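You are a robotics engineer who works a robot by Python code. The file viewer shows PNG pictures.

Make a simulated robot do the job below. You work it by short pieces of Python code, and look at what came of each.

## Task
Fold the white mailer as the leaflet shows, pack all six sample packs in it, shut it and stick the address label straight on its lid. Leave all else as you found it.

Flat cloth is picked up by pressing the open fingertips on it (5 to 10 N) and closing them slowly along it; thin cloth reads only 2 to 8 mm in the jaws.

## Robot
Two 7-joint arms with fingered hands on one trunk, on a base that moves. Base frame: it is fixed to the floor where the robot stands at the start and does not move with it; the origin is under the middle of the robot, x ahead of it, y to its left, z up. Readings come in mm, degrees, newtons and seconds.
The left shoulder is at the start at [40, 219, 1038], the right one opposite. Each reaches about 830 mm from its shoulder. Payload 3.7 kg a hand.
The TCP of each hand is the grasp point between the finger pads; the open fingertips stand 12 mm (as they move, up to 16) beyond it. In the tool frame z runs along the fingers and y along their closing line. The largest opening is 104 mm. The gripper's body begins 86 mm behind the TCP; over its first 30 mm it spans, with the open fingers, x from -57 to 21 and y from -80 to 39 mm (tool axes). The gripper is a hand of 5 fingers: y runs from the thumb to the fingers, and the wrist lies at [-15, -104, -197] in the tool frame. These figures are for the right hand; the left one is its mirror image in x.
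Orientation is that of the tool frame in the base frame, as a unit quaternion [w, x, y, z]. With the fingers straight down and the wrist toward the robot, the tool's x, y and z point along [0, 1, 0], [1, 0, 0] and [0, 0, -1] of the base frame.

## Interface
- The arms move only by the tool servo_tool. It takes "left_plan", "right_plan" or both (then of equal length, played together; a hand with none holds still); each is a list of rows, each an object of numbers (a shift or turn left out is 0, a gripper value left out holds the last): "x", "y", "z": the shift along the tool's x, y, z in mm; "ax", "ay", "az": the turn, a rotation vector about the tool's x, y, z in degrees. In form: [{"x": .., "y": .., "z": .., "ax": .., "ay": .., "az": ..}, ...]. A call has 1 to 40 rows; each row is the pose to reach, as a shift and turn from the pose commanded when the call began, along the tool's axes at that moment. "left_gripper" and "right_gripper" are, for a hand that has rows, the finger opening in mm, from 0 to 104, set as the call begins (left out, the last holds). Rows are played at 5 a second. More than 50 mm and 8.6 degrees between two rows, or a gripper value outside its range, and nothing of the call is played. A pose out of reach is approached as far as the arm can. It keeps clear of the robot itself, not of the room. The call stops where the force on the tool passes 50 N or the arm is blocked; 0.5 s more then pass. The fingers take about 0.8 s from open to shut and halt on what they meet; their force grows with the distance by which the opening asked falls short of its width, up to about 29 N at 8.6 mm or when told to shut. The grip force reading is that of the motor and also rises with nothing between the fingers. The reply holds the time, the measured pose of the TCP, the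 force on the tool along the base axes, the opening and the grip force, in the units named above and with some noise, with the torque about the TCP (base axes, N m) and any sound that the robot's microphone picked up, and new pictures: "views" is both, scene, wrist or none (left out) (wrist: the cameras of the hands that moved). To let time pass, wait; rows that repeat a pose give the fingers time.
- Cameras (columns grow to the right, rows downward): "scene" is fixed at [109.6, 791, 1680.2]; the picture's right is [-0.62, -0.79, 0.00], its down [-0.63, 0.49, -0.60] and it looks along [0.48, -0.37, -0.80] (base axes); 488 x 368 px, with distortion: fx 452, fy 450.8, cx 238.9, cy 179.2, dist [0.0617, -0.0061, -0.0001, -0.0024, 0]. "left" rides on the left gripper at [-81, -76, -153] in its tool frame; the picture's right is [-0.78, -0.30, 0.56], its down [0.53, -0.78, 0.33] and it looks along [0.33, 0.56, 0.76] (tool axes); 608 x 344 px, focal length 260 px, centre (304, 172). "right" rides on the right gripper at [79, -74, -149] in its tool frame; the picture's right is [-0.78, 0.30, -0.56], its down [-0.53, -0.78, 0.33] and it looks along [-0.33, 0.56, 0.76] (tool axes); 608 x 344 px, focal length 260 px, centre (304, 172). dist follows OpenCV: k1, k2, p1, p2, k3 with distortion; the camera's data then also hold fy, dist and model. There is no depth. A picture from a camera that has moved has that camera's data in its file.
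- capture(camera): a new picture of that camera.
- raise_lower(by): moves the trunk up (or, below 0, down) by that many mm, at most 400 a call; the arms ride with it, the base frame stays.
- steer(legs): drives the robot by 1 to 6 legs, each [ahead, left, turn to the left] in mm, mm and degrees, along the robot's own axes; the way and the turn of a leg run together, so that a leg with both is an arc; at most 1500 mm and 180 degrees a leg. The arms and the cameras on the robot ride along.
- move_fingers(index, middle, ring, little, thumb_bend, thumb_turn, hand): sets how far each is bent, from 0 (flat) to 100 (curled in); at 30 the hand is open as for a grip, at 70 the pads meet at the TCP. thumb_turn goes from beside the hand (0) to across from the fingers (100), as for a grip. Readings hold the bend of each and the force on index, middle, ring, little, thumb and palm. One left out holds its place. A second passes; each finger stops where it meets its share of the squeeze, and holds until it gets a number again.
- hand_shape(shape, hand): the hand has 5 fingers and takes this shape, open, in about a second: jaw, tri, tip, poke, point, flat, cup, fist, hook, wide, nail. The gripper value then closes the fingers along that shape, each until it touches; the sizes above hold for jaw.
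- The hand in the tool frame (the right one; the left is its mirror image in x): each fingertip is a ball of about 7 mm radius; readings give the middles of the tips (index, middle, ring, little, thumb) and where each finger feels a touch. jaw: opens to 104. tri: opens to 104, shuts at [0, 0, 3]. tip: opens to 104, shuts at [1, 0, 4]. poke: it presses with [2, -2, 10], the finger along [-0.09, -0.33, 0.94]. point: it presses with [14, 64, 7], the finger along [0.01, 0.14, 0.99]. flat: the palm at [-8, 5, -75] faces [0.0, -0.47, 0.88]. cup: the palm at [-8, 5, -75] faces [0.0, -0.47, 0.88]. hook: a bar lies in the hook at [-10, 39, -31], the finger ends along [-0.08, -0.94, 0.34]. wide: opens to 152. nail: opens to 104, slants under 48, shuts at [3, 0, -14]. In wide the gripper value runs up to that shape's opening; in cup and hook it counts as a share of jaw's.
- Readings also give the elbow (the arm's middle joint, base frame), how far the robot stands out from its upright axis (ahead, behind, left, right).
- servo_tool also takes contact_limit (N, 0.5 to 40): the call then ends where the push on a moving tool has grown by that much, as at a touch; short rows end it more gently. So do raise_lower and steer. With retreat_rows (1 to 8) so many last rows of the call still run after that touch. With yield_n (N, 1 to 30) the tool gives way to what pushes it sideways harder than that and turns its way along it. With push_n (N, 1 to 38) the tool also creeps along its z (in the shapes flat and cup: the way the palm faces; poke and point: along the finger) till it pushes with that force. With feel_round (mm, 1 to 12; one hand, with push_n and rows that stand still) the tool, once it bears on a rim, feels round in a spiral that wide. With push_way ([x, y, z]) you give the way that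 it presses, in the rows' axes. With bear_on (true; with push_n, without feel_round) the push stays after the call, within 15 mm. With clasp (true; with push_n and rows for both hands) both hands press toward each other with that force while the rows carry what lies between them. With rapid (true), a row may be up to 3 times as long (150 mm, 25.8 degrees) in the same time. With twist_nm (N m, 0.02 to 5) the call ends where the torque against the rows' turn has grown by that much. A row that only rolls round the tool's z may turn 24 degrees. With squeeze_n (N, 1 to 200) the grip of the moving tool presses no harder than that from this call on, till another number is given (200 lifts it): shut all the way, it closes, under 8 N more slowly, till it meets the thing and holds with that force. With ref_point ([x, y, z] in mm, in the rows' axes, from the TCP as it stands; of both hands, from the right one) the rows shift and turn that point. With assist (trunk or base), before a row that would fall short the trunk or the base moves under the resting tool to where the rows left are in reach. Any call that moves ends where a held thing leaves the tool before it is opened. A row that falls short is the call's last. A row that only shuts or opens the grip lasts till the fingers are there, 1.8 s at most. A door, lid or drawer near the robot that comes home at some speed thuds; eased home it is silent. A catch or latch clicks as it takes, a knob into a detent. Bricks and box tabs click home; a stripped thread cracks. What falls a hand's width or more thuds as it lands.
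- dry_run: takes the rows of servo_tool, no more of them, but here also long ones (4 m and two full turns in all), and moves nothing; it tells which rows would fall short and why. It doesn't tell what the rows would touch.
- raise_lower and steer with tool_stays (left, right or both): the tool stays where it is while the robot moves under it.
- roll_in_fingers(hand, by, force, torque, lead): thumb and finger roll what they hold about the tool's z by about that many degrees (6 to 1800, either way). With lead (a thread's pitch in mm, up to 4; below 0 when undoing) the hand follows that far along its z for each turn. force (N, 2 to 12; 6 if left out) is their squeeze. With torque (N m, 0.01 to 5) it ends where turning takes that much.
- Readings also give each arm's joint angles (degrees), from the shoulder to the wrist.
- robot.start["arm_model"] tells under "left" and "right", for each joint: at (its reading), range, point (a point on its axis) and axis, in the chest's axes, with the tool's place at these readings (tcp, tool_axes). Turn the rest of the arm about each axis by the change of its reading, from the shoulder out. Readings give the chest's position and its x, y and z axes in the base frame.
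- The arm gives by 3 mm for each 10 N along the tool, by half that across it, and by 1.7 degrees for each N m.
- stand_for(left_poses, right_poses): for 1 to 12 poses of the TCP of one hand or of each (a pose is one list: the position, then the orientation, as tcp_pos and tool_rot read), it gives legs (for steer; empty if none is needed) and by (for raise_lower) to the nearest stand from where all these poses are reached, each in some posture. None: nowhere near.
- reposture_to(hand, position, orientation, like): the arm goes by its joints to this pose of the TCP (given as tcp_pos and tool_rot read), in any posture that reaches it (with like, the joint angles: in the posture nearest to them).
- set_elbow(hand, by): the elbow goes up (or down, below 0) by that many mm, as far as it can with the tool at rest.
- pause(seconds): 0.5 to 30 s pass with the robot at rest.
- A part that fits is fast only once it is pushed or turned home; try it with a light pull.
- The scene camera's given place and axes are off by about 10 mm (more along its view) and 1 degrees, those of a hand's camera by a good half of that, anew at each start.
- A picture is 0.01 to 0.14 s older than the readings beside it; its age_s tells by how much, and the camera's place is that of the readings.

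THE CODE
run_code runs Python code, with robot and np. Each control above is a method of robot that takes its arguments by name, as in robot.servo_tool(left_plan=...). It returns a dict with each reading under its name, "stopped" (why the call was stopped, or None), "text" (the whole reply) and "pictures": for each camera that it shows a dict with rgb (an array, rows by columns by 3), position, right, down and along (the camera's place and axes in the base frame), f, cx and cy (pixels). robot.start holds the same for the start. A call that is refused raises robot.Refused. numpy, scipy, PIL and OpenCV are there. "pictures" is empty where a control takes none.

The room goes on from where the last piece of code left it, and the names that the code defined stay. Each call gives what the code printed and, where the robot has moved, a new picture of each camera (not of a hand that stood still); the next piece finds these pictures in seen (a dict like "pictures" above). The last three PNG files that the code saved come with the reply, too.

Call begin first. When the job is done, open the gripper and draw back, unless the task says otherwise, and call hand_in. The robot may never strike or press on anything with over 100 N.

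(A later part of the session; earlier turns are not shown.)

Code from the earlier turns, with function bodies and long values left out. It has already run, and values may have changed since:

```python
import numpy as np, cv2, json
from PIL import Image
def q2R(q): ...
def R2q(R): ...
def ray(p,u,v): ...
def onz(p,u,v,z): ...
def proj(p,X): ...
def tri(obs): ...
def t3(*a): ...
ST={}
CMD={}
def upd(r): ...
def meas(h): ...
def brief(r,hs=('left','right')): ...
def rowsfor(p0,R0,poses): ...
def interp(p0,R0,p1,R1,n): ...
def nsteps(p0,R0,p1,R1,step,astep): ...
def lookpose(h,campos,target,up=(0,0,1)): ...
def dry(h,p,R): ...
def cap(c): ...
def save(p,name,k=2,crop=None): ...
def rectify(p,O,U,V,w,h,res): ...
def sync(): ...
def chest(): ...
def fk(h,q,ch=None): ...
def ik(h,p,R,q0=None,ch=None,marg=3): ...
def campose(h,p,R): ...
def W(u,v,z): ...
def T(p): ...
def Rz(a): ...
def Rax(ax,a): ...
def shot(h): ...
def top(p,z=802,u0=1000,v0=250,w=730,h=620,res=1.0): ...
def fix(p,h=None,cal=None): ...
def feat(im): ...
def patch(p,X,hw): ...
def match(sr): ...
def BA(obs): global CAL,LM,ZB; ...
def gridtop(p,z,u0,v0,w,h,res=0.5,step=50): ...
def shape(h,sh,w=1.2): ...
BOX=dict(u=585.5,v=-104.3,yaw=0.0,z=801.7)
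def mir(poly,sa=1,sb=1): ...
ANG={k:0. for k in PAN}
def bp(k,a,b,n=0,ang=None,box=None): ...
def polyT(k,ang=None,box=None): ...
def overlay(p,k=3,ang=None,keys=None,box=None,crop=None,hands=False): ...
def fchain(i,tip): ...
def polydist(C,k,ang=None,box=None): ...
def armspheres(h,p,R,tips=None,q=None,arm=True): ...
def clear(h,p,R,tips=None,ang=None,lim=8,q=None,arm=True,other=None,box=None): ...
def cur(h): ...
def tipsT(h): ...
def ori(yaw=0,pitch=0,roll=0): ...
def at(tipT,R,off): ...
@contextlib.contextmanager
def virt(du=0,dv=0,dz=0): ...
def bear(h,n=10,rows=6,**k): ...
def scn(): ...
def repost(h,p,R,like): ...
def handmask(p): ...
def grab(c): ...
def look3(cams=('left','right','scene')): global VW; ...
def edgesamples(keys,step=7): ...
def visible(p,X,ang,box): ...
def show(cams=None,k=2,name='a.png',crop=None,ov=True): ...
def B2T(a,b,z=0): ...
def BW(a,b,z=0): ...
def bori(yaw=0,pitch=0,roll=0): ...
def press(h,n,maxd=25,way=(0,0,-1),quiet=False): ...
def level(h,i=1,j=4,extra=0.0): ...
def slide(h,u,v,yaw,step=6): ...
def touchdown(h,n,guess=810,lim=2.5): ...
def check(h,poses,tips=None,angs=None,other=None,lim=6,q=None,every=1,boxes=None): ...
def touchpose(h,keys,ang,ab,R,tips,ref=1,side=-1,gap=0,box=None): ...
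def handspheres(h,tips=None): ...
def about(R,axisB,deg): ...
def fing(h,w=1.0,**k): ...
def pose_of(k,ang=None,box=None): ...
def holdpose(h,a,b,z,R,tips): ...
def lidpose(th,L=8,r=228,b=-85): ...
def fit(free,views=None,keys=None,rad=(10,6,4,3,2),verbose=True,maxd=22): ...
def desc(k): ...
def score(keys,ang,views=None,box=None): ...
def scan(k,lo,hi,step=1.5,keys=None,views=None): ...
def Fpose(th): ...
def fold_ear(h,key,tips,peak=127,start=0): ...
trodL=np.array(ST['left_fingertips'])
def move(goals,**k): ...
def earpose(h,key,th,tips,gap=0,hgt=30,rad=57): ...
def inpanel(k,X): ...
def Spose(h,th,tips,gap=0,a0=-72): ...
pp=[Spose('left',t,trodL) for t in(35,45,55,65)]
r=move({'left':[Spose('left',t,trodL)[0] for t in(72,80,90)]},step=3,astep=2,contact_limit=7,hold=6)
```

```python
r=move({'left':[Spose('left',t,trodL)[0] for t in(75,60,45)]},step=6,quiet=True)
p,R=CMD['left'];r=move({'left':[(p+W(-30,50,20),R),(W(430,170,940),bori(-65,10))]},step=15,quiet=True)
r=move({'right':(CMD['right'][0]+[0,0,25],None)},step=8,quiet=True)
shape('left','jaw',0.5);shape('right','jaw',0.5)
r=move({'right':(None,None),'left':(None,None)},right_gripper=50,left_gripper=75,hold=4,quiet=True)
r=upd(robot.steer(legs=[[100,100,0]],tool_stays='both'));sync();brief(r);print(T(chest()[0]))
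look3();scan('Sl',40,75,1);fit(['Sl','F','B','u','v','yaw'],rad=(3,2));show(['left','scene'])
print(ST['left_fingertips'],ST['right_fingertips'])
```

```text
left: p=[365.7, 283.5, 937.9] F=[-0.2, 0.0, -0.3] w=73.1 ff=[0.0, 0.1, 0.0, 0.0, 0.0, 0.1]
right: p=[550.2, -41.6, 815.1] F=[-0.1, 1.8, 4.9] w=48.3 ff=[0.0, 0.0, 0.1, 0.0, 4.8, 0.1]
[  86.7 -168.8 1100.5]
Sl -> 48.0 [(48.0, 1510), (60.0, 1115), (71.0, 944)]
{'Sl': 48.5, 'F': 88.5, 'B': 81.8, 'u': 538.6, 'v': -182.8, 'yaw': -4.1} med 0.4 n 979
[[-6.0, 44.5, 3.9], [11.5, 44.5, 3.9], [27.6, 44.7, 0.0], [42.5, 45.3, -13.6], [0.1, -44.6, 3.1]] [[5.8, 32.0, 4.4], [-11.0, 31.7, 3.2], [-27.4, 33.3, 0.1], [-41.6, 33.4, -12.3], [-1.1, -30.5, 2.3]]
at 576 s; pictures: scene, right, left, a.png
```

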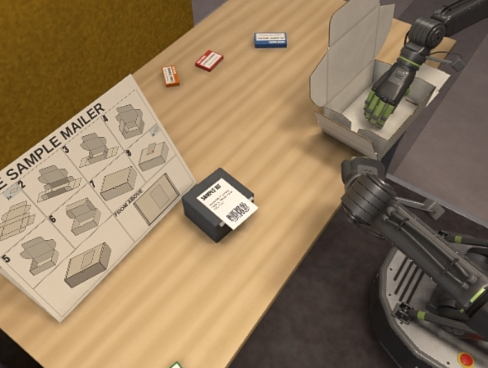

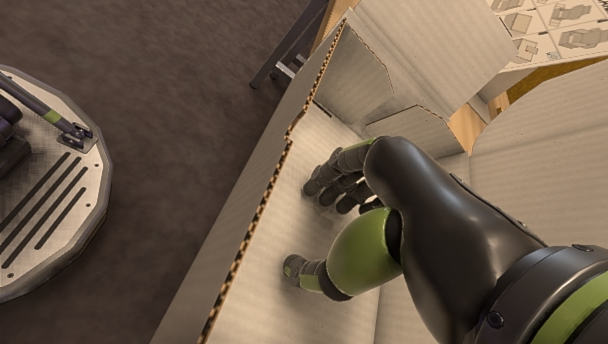

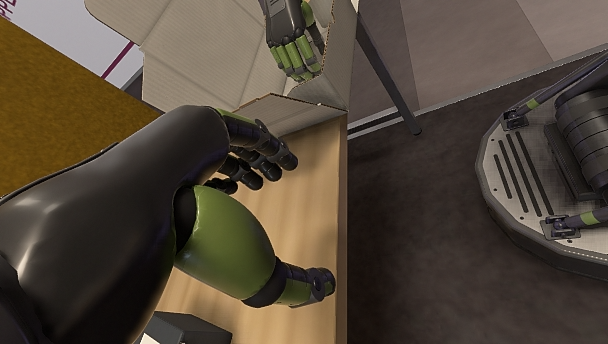

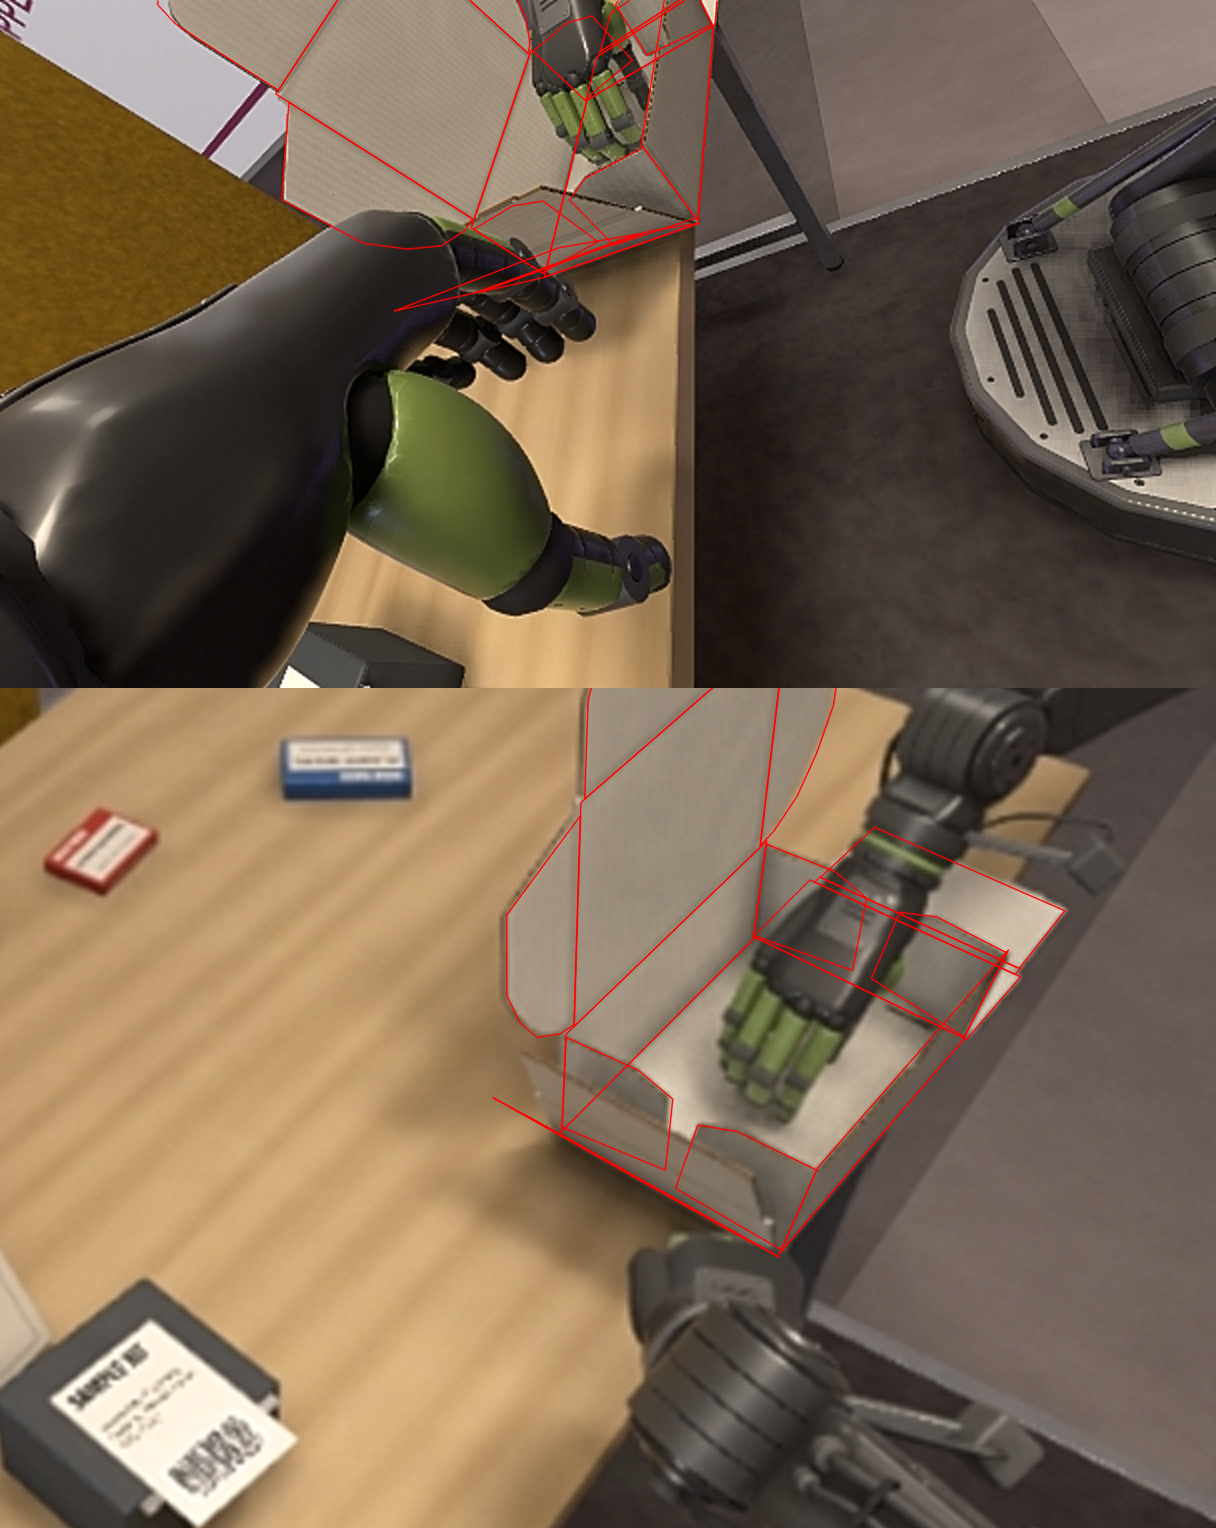

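```python
ANG['Sl']=60;fit(['Sl','u','v','yaw'],rad=(3,2))
r=move({'right':(CMD['right'][0]+[0,0,15],None)},step=8,quiet=True)
tjR=np.array(ST['right_fingertips']);RhR=about(bori(88,0),[0,-1,0],0)
r=move({'right':holdpose('right',-6,-68,22,RhR,tjR)},step=8,quiet=True)
touchdown('right',8);level('right',extra=0.5);press('right',18)
def jawtips(h,w):
    y=w/2+7;t=np.array([[6,y,4],[-11,y,4],[-27.5,y+.5,0],[-42.5,min(y+2,57),-13],[0,-y,3.]])
    if h=='left': t[:,0]*=-1
    return t
def rollgeom(phi,S=90,rho=None):
    rho=rho or np.interp(phi,[0,120,180],[55,55,46])
    an={'Sl':S,'Rl':phi/2,'Il':phi/2};b0=dict(BOX,u=0,v=0,yaw=0,z=0)
    return bp('Il',0,215.5+rho,-8.4,an,b0)[1:]
def rollpose(h,phi,S=90,w=None,pitch=None,thumb=(135.0,38),a=-8):
    sg=1 if h=='left' else -1
    f=rollgeom(phi,S)
    if w is None:
        d=f-np.array(thumb);w=np.hypot(*d)-14;pitch=np.degrees(np.arctan2(d[1],-d[0]))
    R=bori(-sg*90,pitch);t=jawtips(h,w)
    k='l' if sg>0 else 'r'
    return at(B2T(a,sg*f[0],f[1]),R,[0,t[1][1],3.5]),w,pitch,{'S'+k:S,'R'+k:phi/2,'I'+k:phi/2}
seqA=[(0,50),(0,60),(10,75),(20,90),(45,90),(70,90),(90,90)]
oth=cur('right');q=None
for phi,S in seqA:
    pz,w,pit,an=rollpose('left',phi,S,75,41)
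    print(phi,S,end=' ');q=check('left',[pz],jawtips('left',w),[an],other=oth,lim=6,q=q)
for phi in(90,105,120,135,150,165,180):
    pz,w,pit,an=rollpose('left',phi)
    print(phi,round(w,1),round(pit,1),end=' ');q=check('left',[pz],jawtips('left',w),[an],other=oth,lim=6,q=q)
print(clear('right',*meas('right'),None,{'Sl':90,'Rl':45,'Il':45},lim=60,arm=False))
```

```text
{'Sl': 60.0, 'u': 538.8, 'v': -182.4, 'yaw': -4.3} med 0.47 n 932
touch True [810.6 811.9 815.1 827.6 811.4]
right press 4.9 F [-0.4  0.8  8.5] [1.3, 4.0, 0.0, 0.0, 3.6, 0.0] z 814.6
level 0.2 [-0.6 -0.9  7.8] [3.3, 0.8, 0.1, 0.0, 4.7, 0.0] [809.8 812.1 815.3 827.7 811. ]
right press 4.1 F [-1.3 -0.9 15.5] [7.6, 1.1, 0.0, 0.0, 5.9, 0.0] z 814.3
0 50 l 0 [550.2  78.9 880.1] [ 55  55 -59  66 150 -87 -96]  {'Il': (-7.9, 'ring2')}
0 60 l 0 [548.8  59.2 895.7] [ 56  55 -58  71 150 -83 -92]  {'Il': (-8.3, 'middle2')}
10 75 l 0 [545.5  15.6 915.3] [ 56  54 -57  79 148 -76 -86]  {'Il': (-3.5, 'middle2')}
20 90 l 0 [542.  -32.  918.6] [ 56  51 -57  85 145 -69 -82]  {'Il': (0.2, 'index3')}
45 90 l 0 [540.2 -55.6 908.4] [ 55  49 -58  86 143 -66 -82]  {'Il': (0.1, 'index3')}
70 90 l 0 [538.9 -72.8 889.5] [ 53  47 -58  86 142 -64 -83]  {'Il': (0.1, 'index3')}
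90 90 l 0 [538.4 -80.  870.4] [ 46  43 -50  85 135 -66 -81]  {'EFl': (2.5, 'thumb3'), 'Sl': (-0.6, 'thumb3'), 'Il': (0.2, 'index3')}
90 75.5 39.7 l 0 [538.5 -79.2 871. ] [ 40  37 -36  86 122 -73 -74]  {'EFl': (4.1, 'thumb3'), 'Sl': (1.0, 'thumb3'), 'Il': (0.2, 'index3')}
105 67.4 31.0 l 0 [538.4 -80.1 863.7] [ 40  35 -33  88 111 -77 -66]  {'EFl': (4.1, 'thumb3'), 'Sl': (1.0, 'thumb3'), 'Il': (0.3, 'index3')}
120 58.1 22.0 l 0 [538.5 -79.2 856.5] [ 42  33 -33  91 100 -81 -59]  {'EFl': (4.0, 'thumb3'), 'Sl': (0.9, 'thumb3'), 'Il': (0.3, 'index3')}
135 46.6 14.4 l 0 [538.7 -75.6 850.6] [ 42  29 -30  93  90 -88 -55]  {'EFl': (3.9, 'thumb3'), 'Sl': (0.8, 'thumb3'), 'Il': (0.3, 'index3')}
150 34.6 7.0 l 0 [539.1 -70.8 846.1] [ 42  25 -27  94  81 -96 -52]  {'EFl': (3.9, 'thumb3'), 'Sl': (0.8, 'thumb3'), 'Il': (0.4, 'index3')}
165 22.5 0.1 l 0 [539.5 -65.4 843.2] [  42   21  -25   95   72 -103  -50]  {'EFl': (3.8, 'thumb3'), 'Sl': (0.7, 'thumb3'), 'Il': (0.5, 'index3')}
180 10.5 -5.9 l 0 [539.9 -59.7 841.9] [  43   18  -25   95   66 -108  -50]  {'EFl': (3.7, 'thumb3'), 'EBl': (4.9, 'ring3'), 'Sl': (0.6, 'thumb3'), 'Il': (0.5, 'index3')}
{'base': (0.6, 'index3'), 'F': (48.1, 'thumb1'), 'B': (44.4, 'little3'), 'L': (48.7, 'palm'), 'Il': (58.9, 'middle1'), 'EFr': (11.7, 'thumb1'), 'EBr': (18.5, 'thumb2'), 'Dr': (58.1, 'palm'), 'Sr': (20.9, 'thumb3'), 'table': (3.1, 'index3')}
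at 585 s; pictures: scene, right
```

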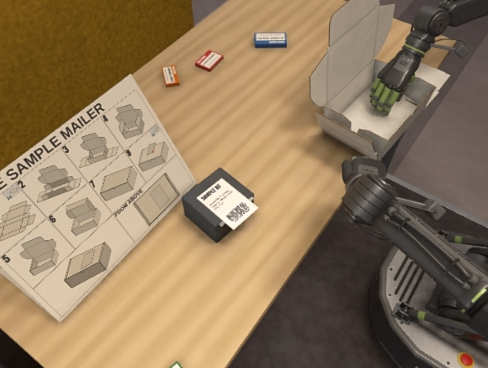

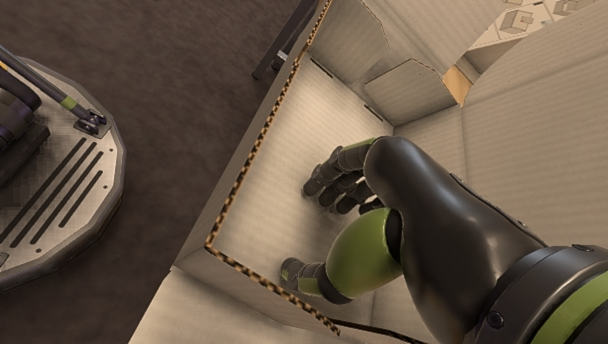

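```python
st=rollpose('left',0,45,75,41)[0]
wps=[st]+[rollpose('left',p,S,75,41)[0] for p,S in seqA]+[rollpose('left',p)[0] for p in(120,150,180)]
print(robot.dry_run(left_plan=rowsfor(*CMD['left'],wps))['text'][:200])
print(clear('left',*st,jawtips('left',75),lim=30))
r=move({'left':st},step=15,astep=4,contact_limit=4)
print(ST['left_joint angles'])
r=move({'left':[rollpose('left',p,S,75,41)[0] for p,S in((0,60),(5,68),(10,75),(15,83),(20,90),(32,90),(45,90))]},step=5,contact_limit=7,hold=3);brief(r,['right'])
look3();ANG.update(Sl=89,Rl=22,Il=22);fit(['Sl','Rl','Il','u','v','yaw'],rad=(5,3,2));show(['left','right'])
```

```text
every row is in reach
left fingertips at the last pose, as now bent (base frame): [[538.0, 49.0, 834.0], [555.0, 52.0, 834.0], [572.0, 55.0, 838.0], [586.0, 56.0, 851.0], [526.0, 137.0, 844.0]]
{'Il': (26.9, 'middle2'), 'printer': (10.2, 'fore')}
left: p=[505.2, 238.3, 872.3] F=[0.6, 0.3, -0.5] w=73.1 ff=[0.1, 0.1, 0.0, 0.0, 0.1, 0.0]
  >left joints allow a turn about the tool's z of: [80.0, -80.0]
[54.0, 53.9, -56.7, 63.8, 148.8, -88.7, -96.2]
left: p=[534.3, 96.6, 907.4] F=[-1.0, 2.6, 1.2] w=74.2 ff=[0.0, 1.9, 0.1, 0.0, 0.1, 0.0]
  >left joints allow a turn about the tool's z of: [120.0, -50.0]
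right: p=[572.3, -89.6, 814.2] F=[-1.0, 0.5, 18.1] w=50.8 ff=[0.5, 3.9, 0.0, 0.0, 12.8, 0.0]
  >left joints allow a turn about the tool's z of: [120.0, -50.0]
{'Sl': 92.1, 'Rl': 20.7, 'Il': 20.7, 'u': 538.8, 'v': -182.6, 'yaw': -4.3} med 0.42 n 905
at 600 s; pictures: scene, left, a.png
```

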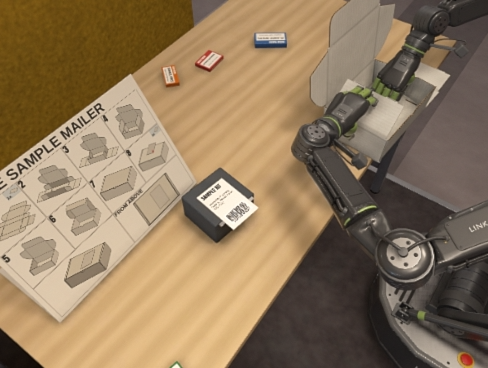

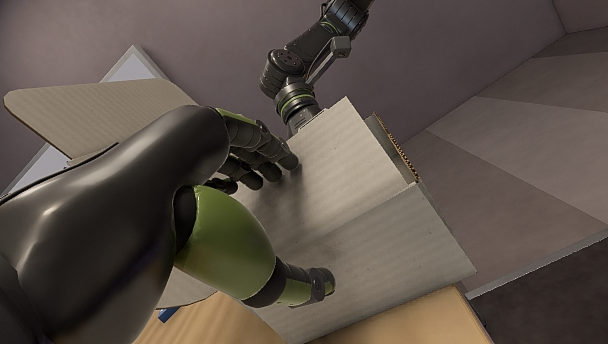

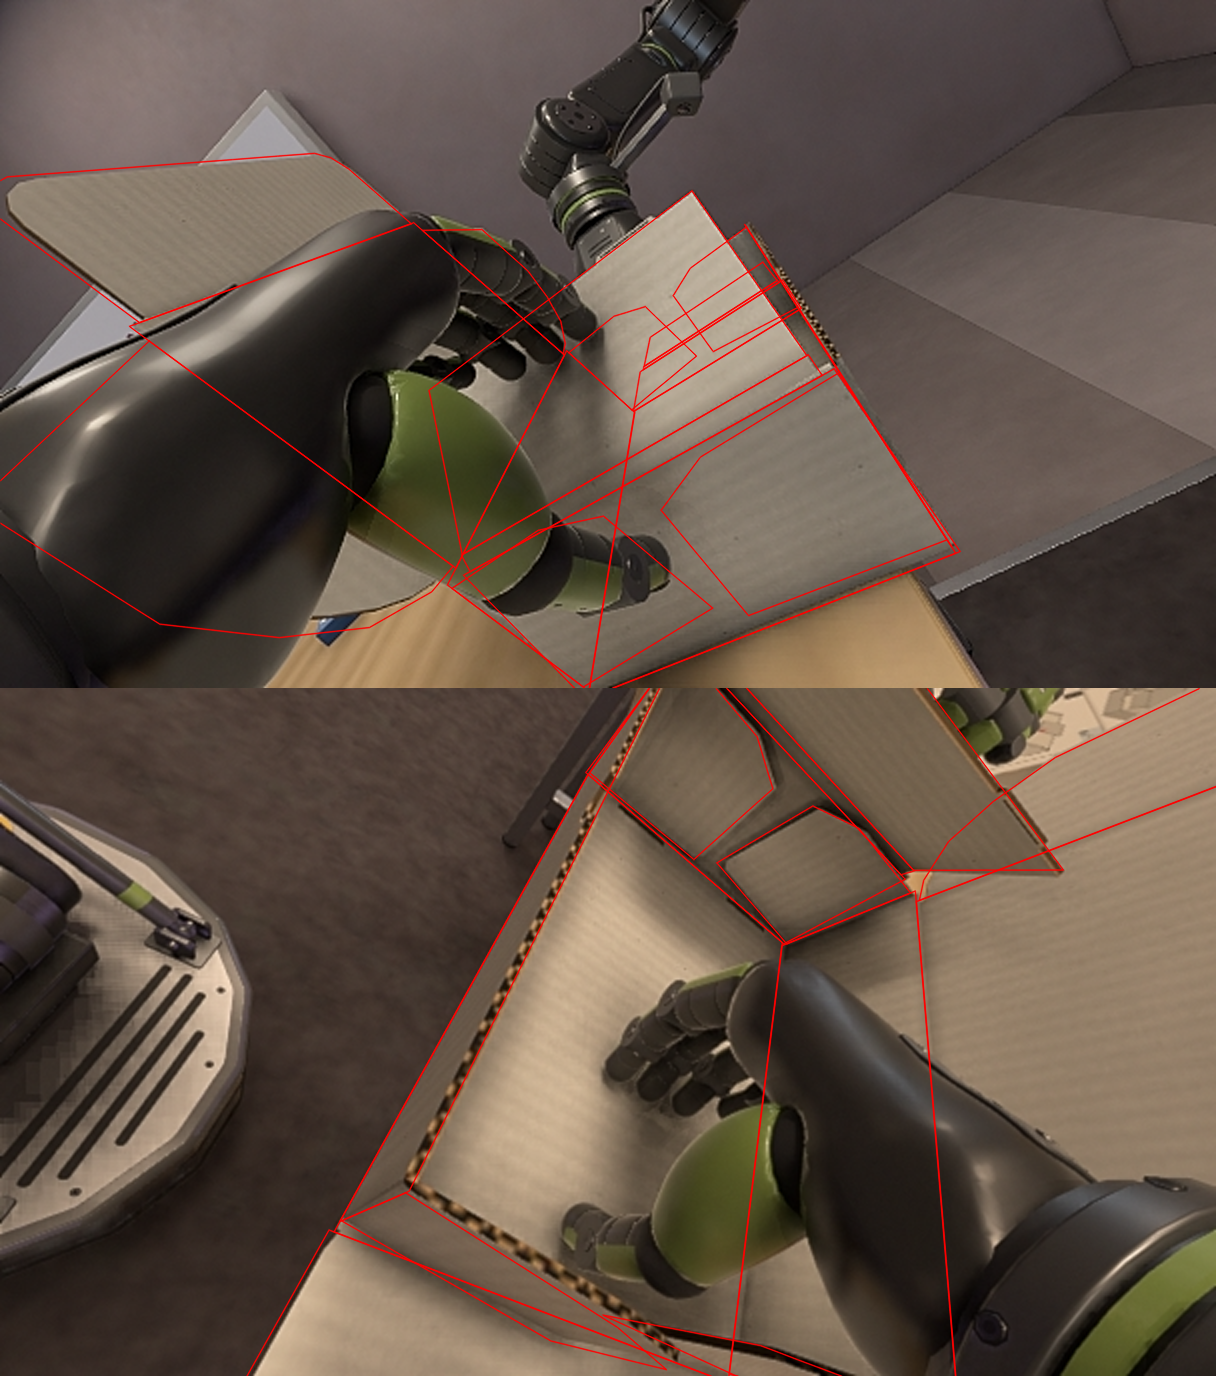

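```python
r=move({'left':[rollpose('left',p,90,75,41)[0] for p in(58,70,80)]+[rollpose('left',90)[0]]},step=5,contact_limit=7,hold=2);
def rollstep(h,phi,**k):
    pz,w,pit,an=rollpose(h,phi,**k)
    r=move({h:pz},step=2.5,astep=2.5,hold=2,quiet=True,contact_limit=15,**{h+'_gripper':float(max(0,w))})
    print(phi,'w',round(w,1),r[h+'_width'],T(r[h+'_ft_force']),r[h+'_finger forces'],r.get('stopped'),[l for l in r['text'].split('\n') if 'ound' in l.split(':')[0]])
    return r
for phi in(100,110,120):
    r=rollstep('left',phi)
    if r.get('stopped'): break
look3();ANG.update(Sl=90,Rl=60,Il=60);fit(['Sl','Rl','Il','B','F'],rad=(5,3,2));show(['left','right'],ov=False)
```

```text
left: p=[539.7, 73.6, 870.9] F=[-0.3, 0.2, 1.2] w=73.2 ff=[0.2, 1.6, 0.1, 0.0, 0.0, 0.1]
  >left joints allow a turn about the tool's z of: [120.0, -50.0]
100 w 70.2 68.4 [-0.4 -1.   1.8] [0.9, 1.1, 0.1, 0.1, 0.1, 0.0] None []
110 w 64.4 63.8 [-0.4 -0.6  1.4] [0.8, 1.6, 0.1, 0.0, 0.1, 0.0] None []
120 w 58.1 53.7 [ 0.4 -0.8  2. ] [0.8, 0.2, 0.8, 0.0, 0.9, 0.1] None []
{'Sl': 91.5, 'Rl': 72.7, 'Il': 45.2, 'B': 85.4, 'F': 87.7} med 0.45 n 678
at 607 s; pictures: scene, left, a.png
```

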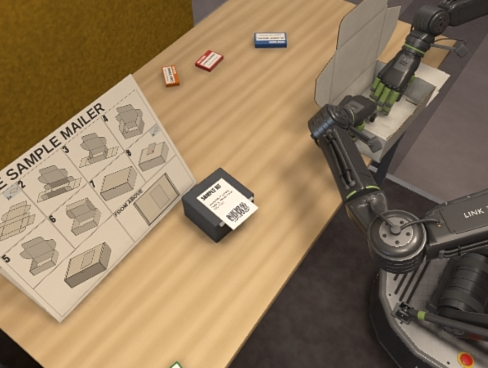

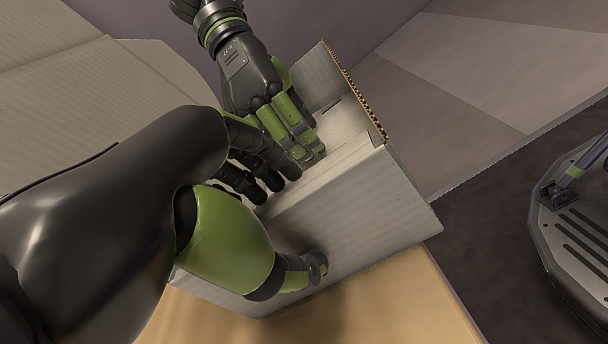

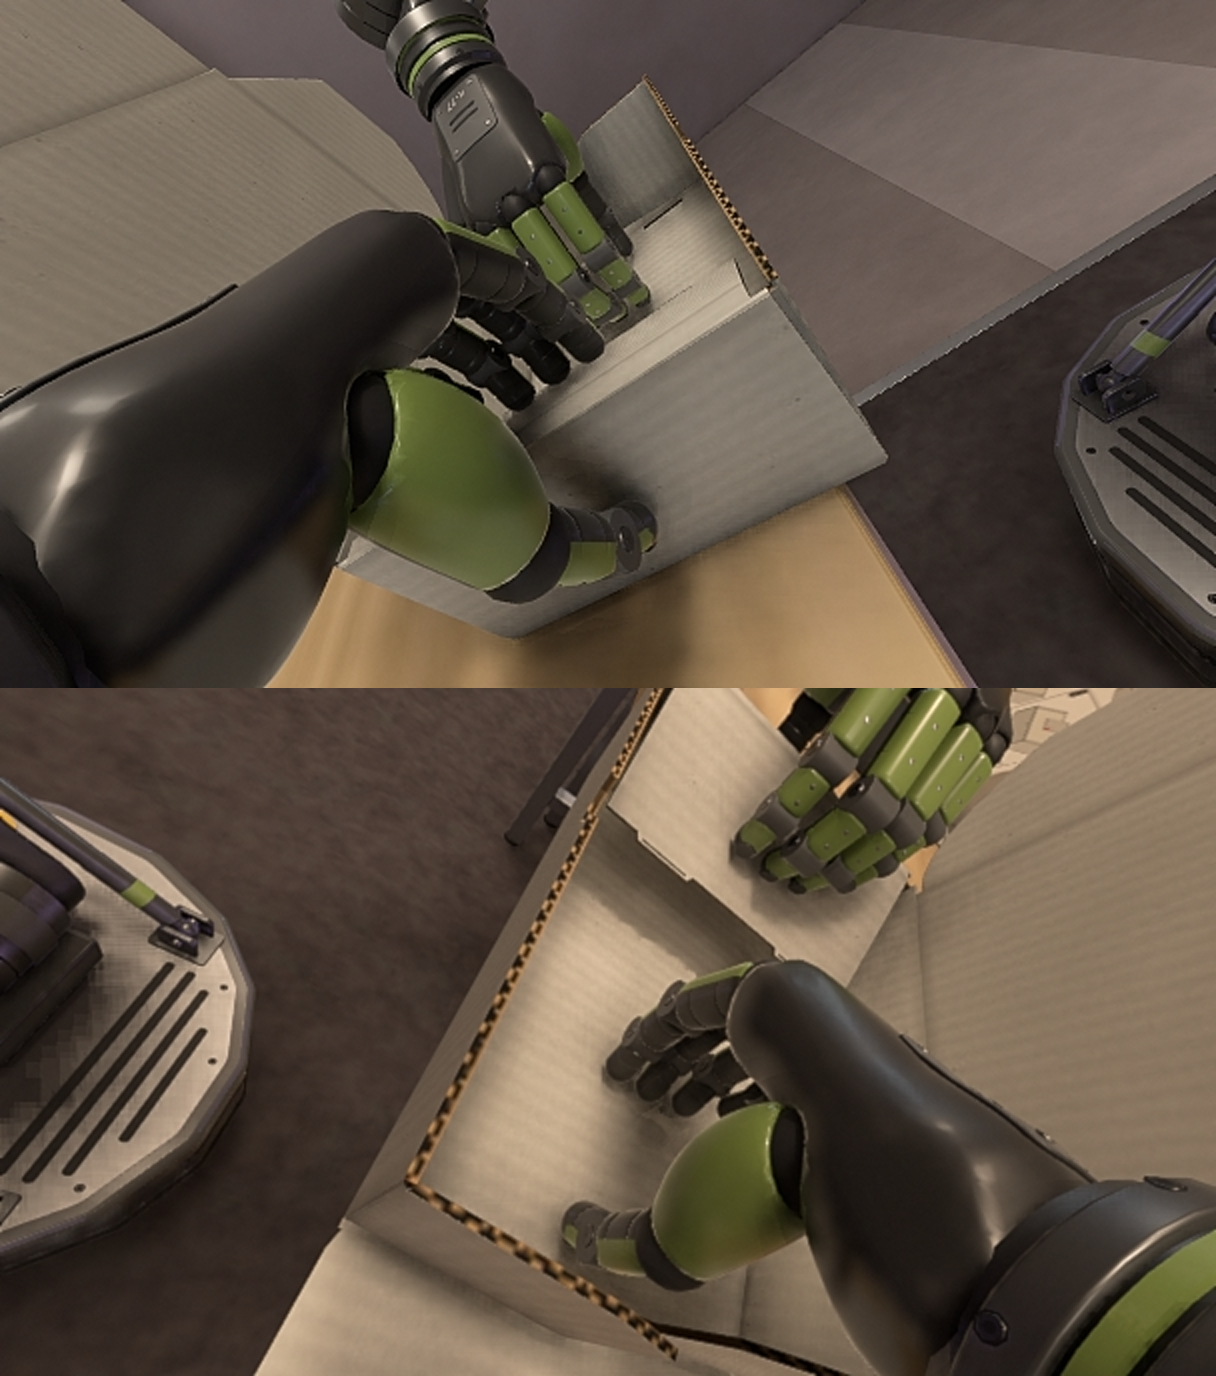

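```python
def extra(r):
    return [l for l in r['text'].split('\n') if not any(l.startswith(x) for x in('left_','right_','time_s','trunk travel','robot x','stands out','chest ','left joints','right joints'))]
for phi in(130,140,150,160,170):
    r=rollstep('left',phi);print(extra(r))
    if r.get('stopped'): break
print(tipsT('left')-B2T(0,0,0))
look3();show(['left','right'],ov=False)
```

```text
130 w 50.5 45.9 [-1.1  0.3  2.8] [1.4, 0.7, 0.0, 0.0, 1.4, 0.0] None []
[]
140 w 42.6 41.3 [-1.7  0.1  1.4] [1.3, 0.8, 0.0, 0.0, 0.6, 0.1] None []
[]
150 w 34.6 30.9 [-1.2  1.2  1.5] [1.5, 0.6, 0.1, 0.0, 3.3, 0.0] None []
[]
160 w 26.6 24.2 [1. 0. 2.] [1.2, 0.5, 0.0, 0.1, 1.6, 0.1] None []
[]
170 w 18.5 21.7 [-0.1 -2.7  2.6] [6.4, 3.5, 1.8, 0.0, 8.0, 0.1] None []
[]
[[ -6.1 100.7  35.1]
 [ 10.5  99.   36.1]
 [ 26.4  98.9  39.4]
 [ 41.2  98.9  51.5]
 [  2.5 134.5  37.9]]
at 615 s; pictures: scene, left, a.png
```

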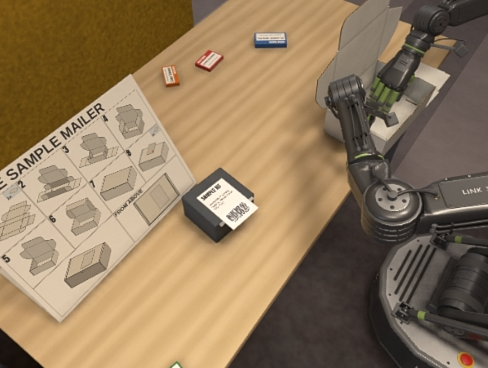

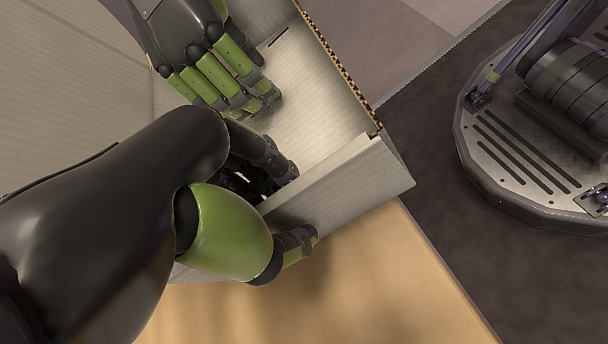

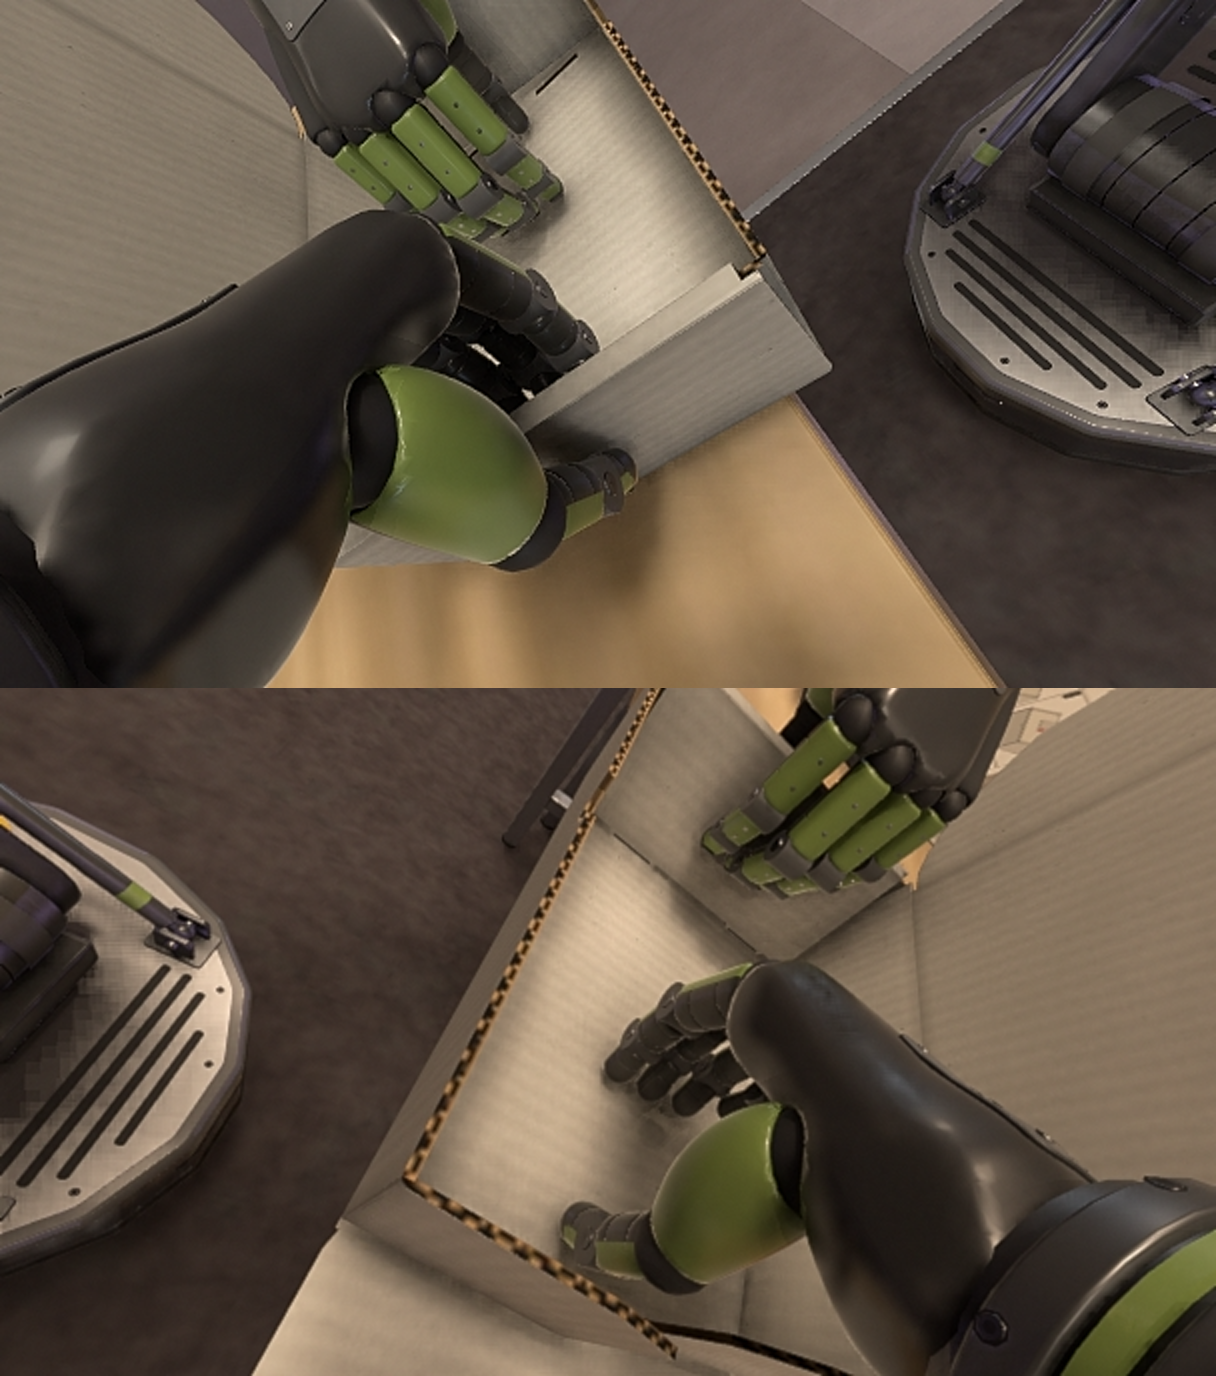

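```python
for phi in(175,180):
    r=rollstep('left',phi);print(extra(r))
    if r.get('stopped'): break
r=upd(robot.pause(seconds=1));print(extra(r),r['left_width'],r['left_finger forces'])
look3();show(['left','right'],ov=False)
```

```text
175 w 14.5 18.4 [-0.2 -6.6  2.9] [11.1, 8.0, 2.6, 0.0, 14.3, 0.0] None []
[]
180 w 10.5 17.8 [ 0.5 -7.4  1.7] [16.3, 9.0, 3.1, 0.0, 20.3, 0.0] None []
[]
[] 17.8 [15.8, 8.8, 3.0, 0.0, 19.8, 0.0]
at 618 s; pictures: scene, left, a.png
```

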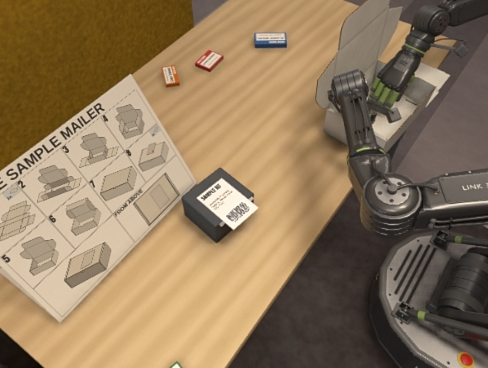

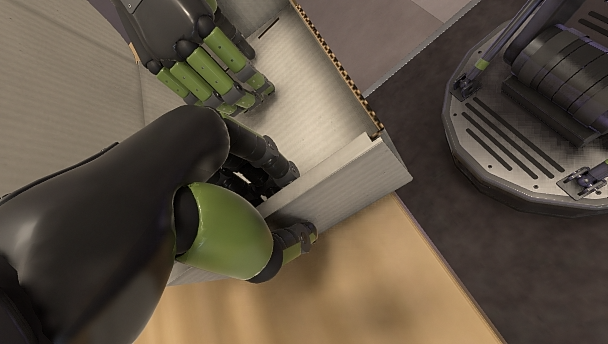

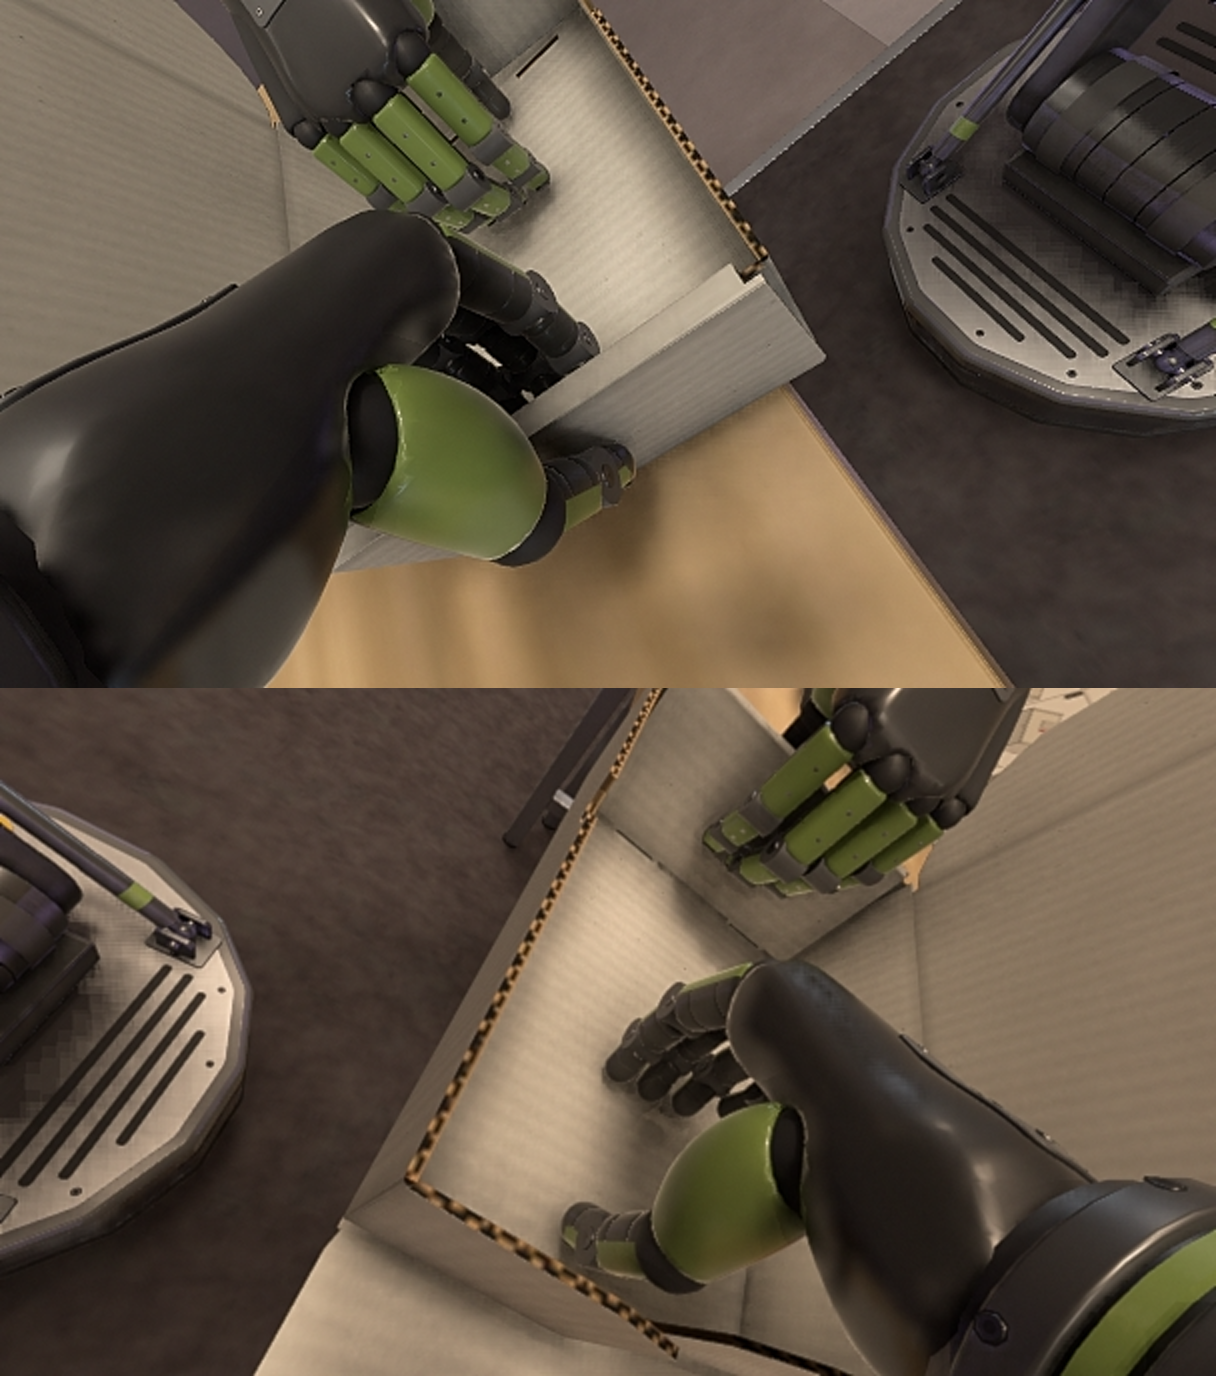

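```python
ANG.update(Sl=90,Rl=95,Il=75);fit(['Sl','Rl','Il','B','F','u','v','yaw'],rad=(4,3,2))
print(tipsT('left')-B2T(0,0,0), bp('Il',0,293.5)-B2T(0,0,0))
a=cv2.resize(VW['right']['rgb'][0:170,270:490],None,fx=6,fy=6,interpolation=cv2.INTER_CUBIC)
b=overlay(VW['right'],6,keys=['Il','Rl','base'],crop=(270,0,490,170))
Image.fromarray(a).save('a.png');Image.fromarray(b).save('b.png')
save(VW['left'],'c.png',7,crop=(240,100,440,240))
```

```text
{'Sl': 91.5, 'Rl': 81.0, 'Il': 82.5, 'B': 86.8, 'F': 87.7, 'u': 538.9, 'v': -182.4, 'yaw': -4.1} med 0.36 n 517
[[ -7.6 103.2  35.5]
 [  9.4 102.   36.2]
 [ 25.5 100.8  38.7]
 [ 41.4  99.3  50.3]
 [  1.1 132.   38.7]] [ 6.9 96.4  7.1]
at 618 s; pictures: a.png, b.png, c.png
```

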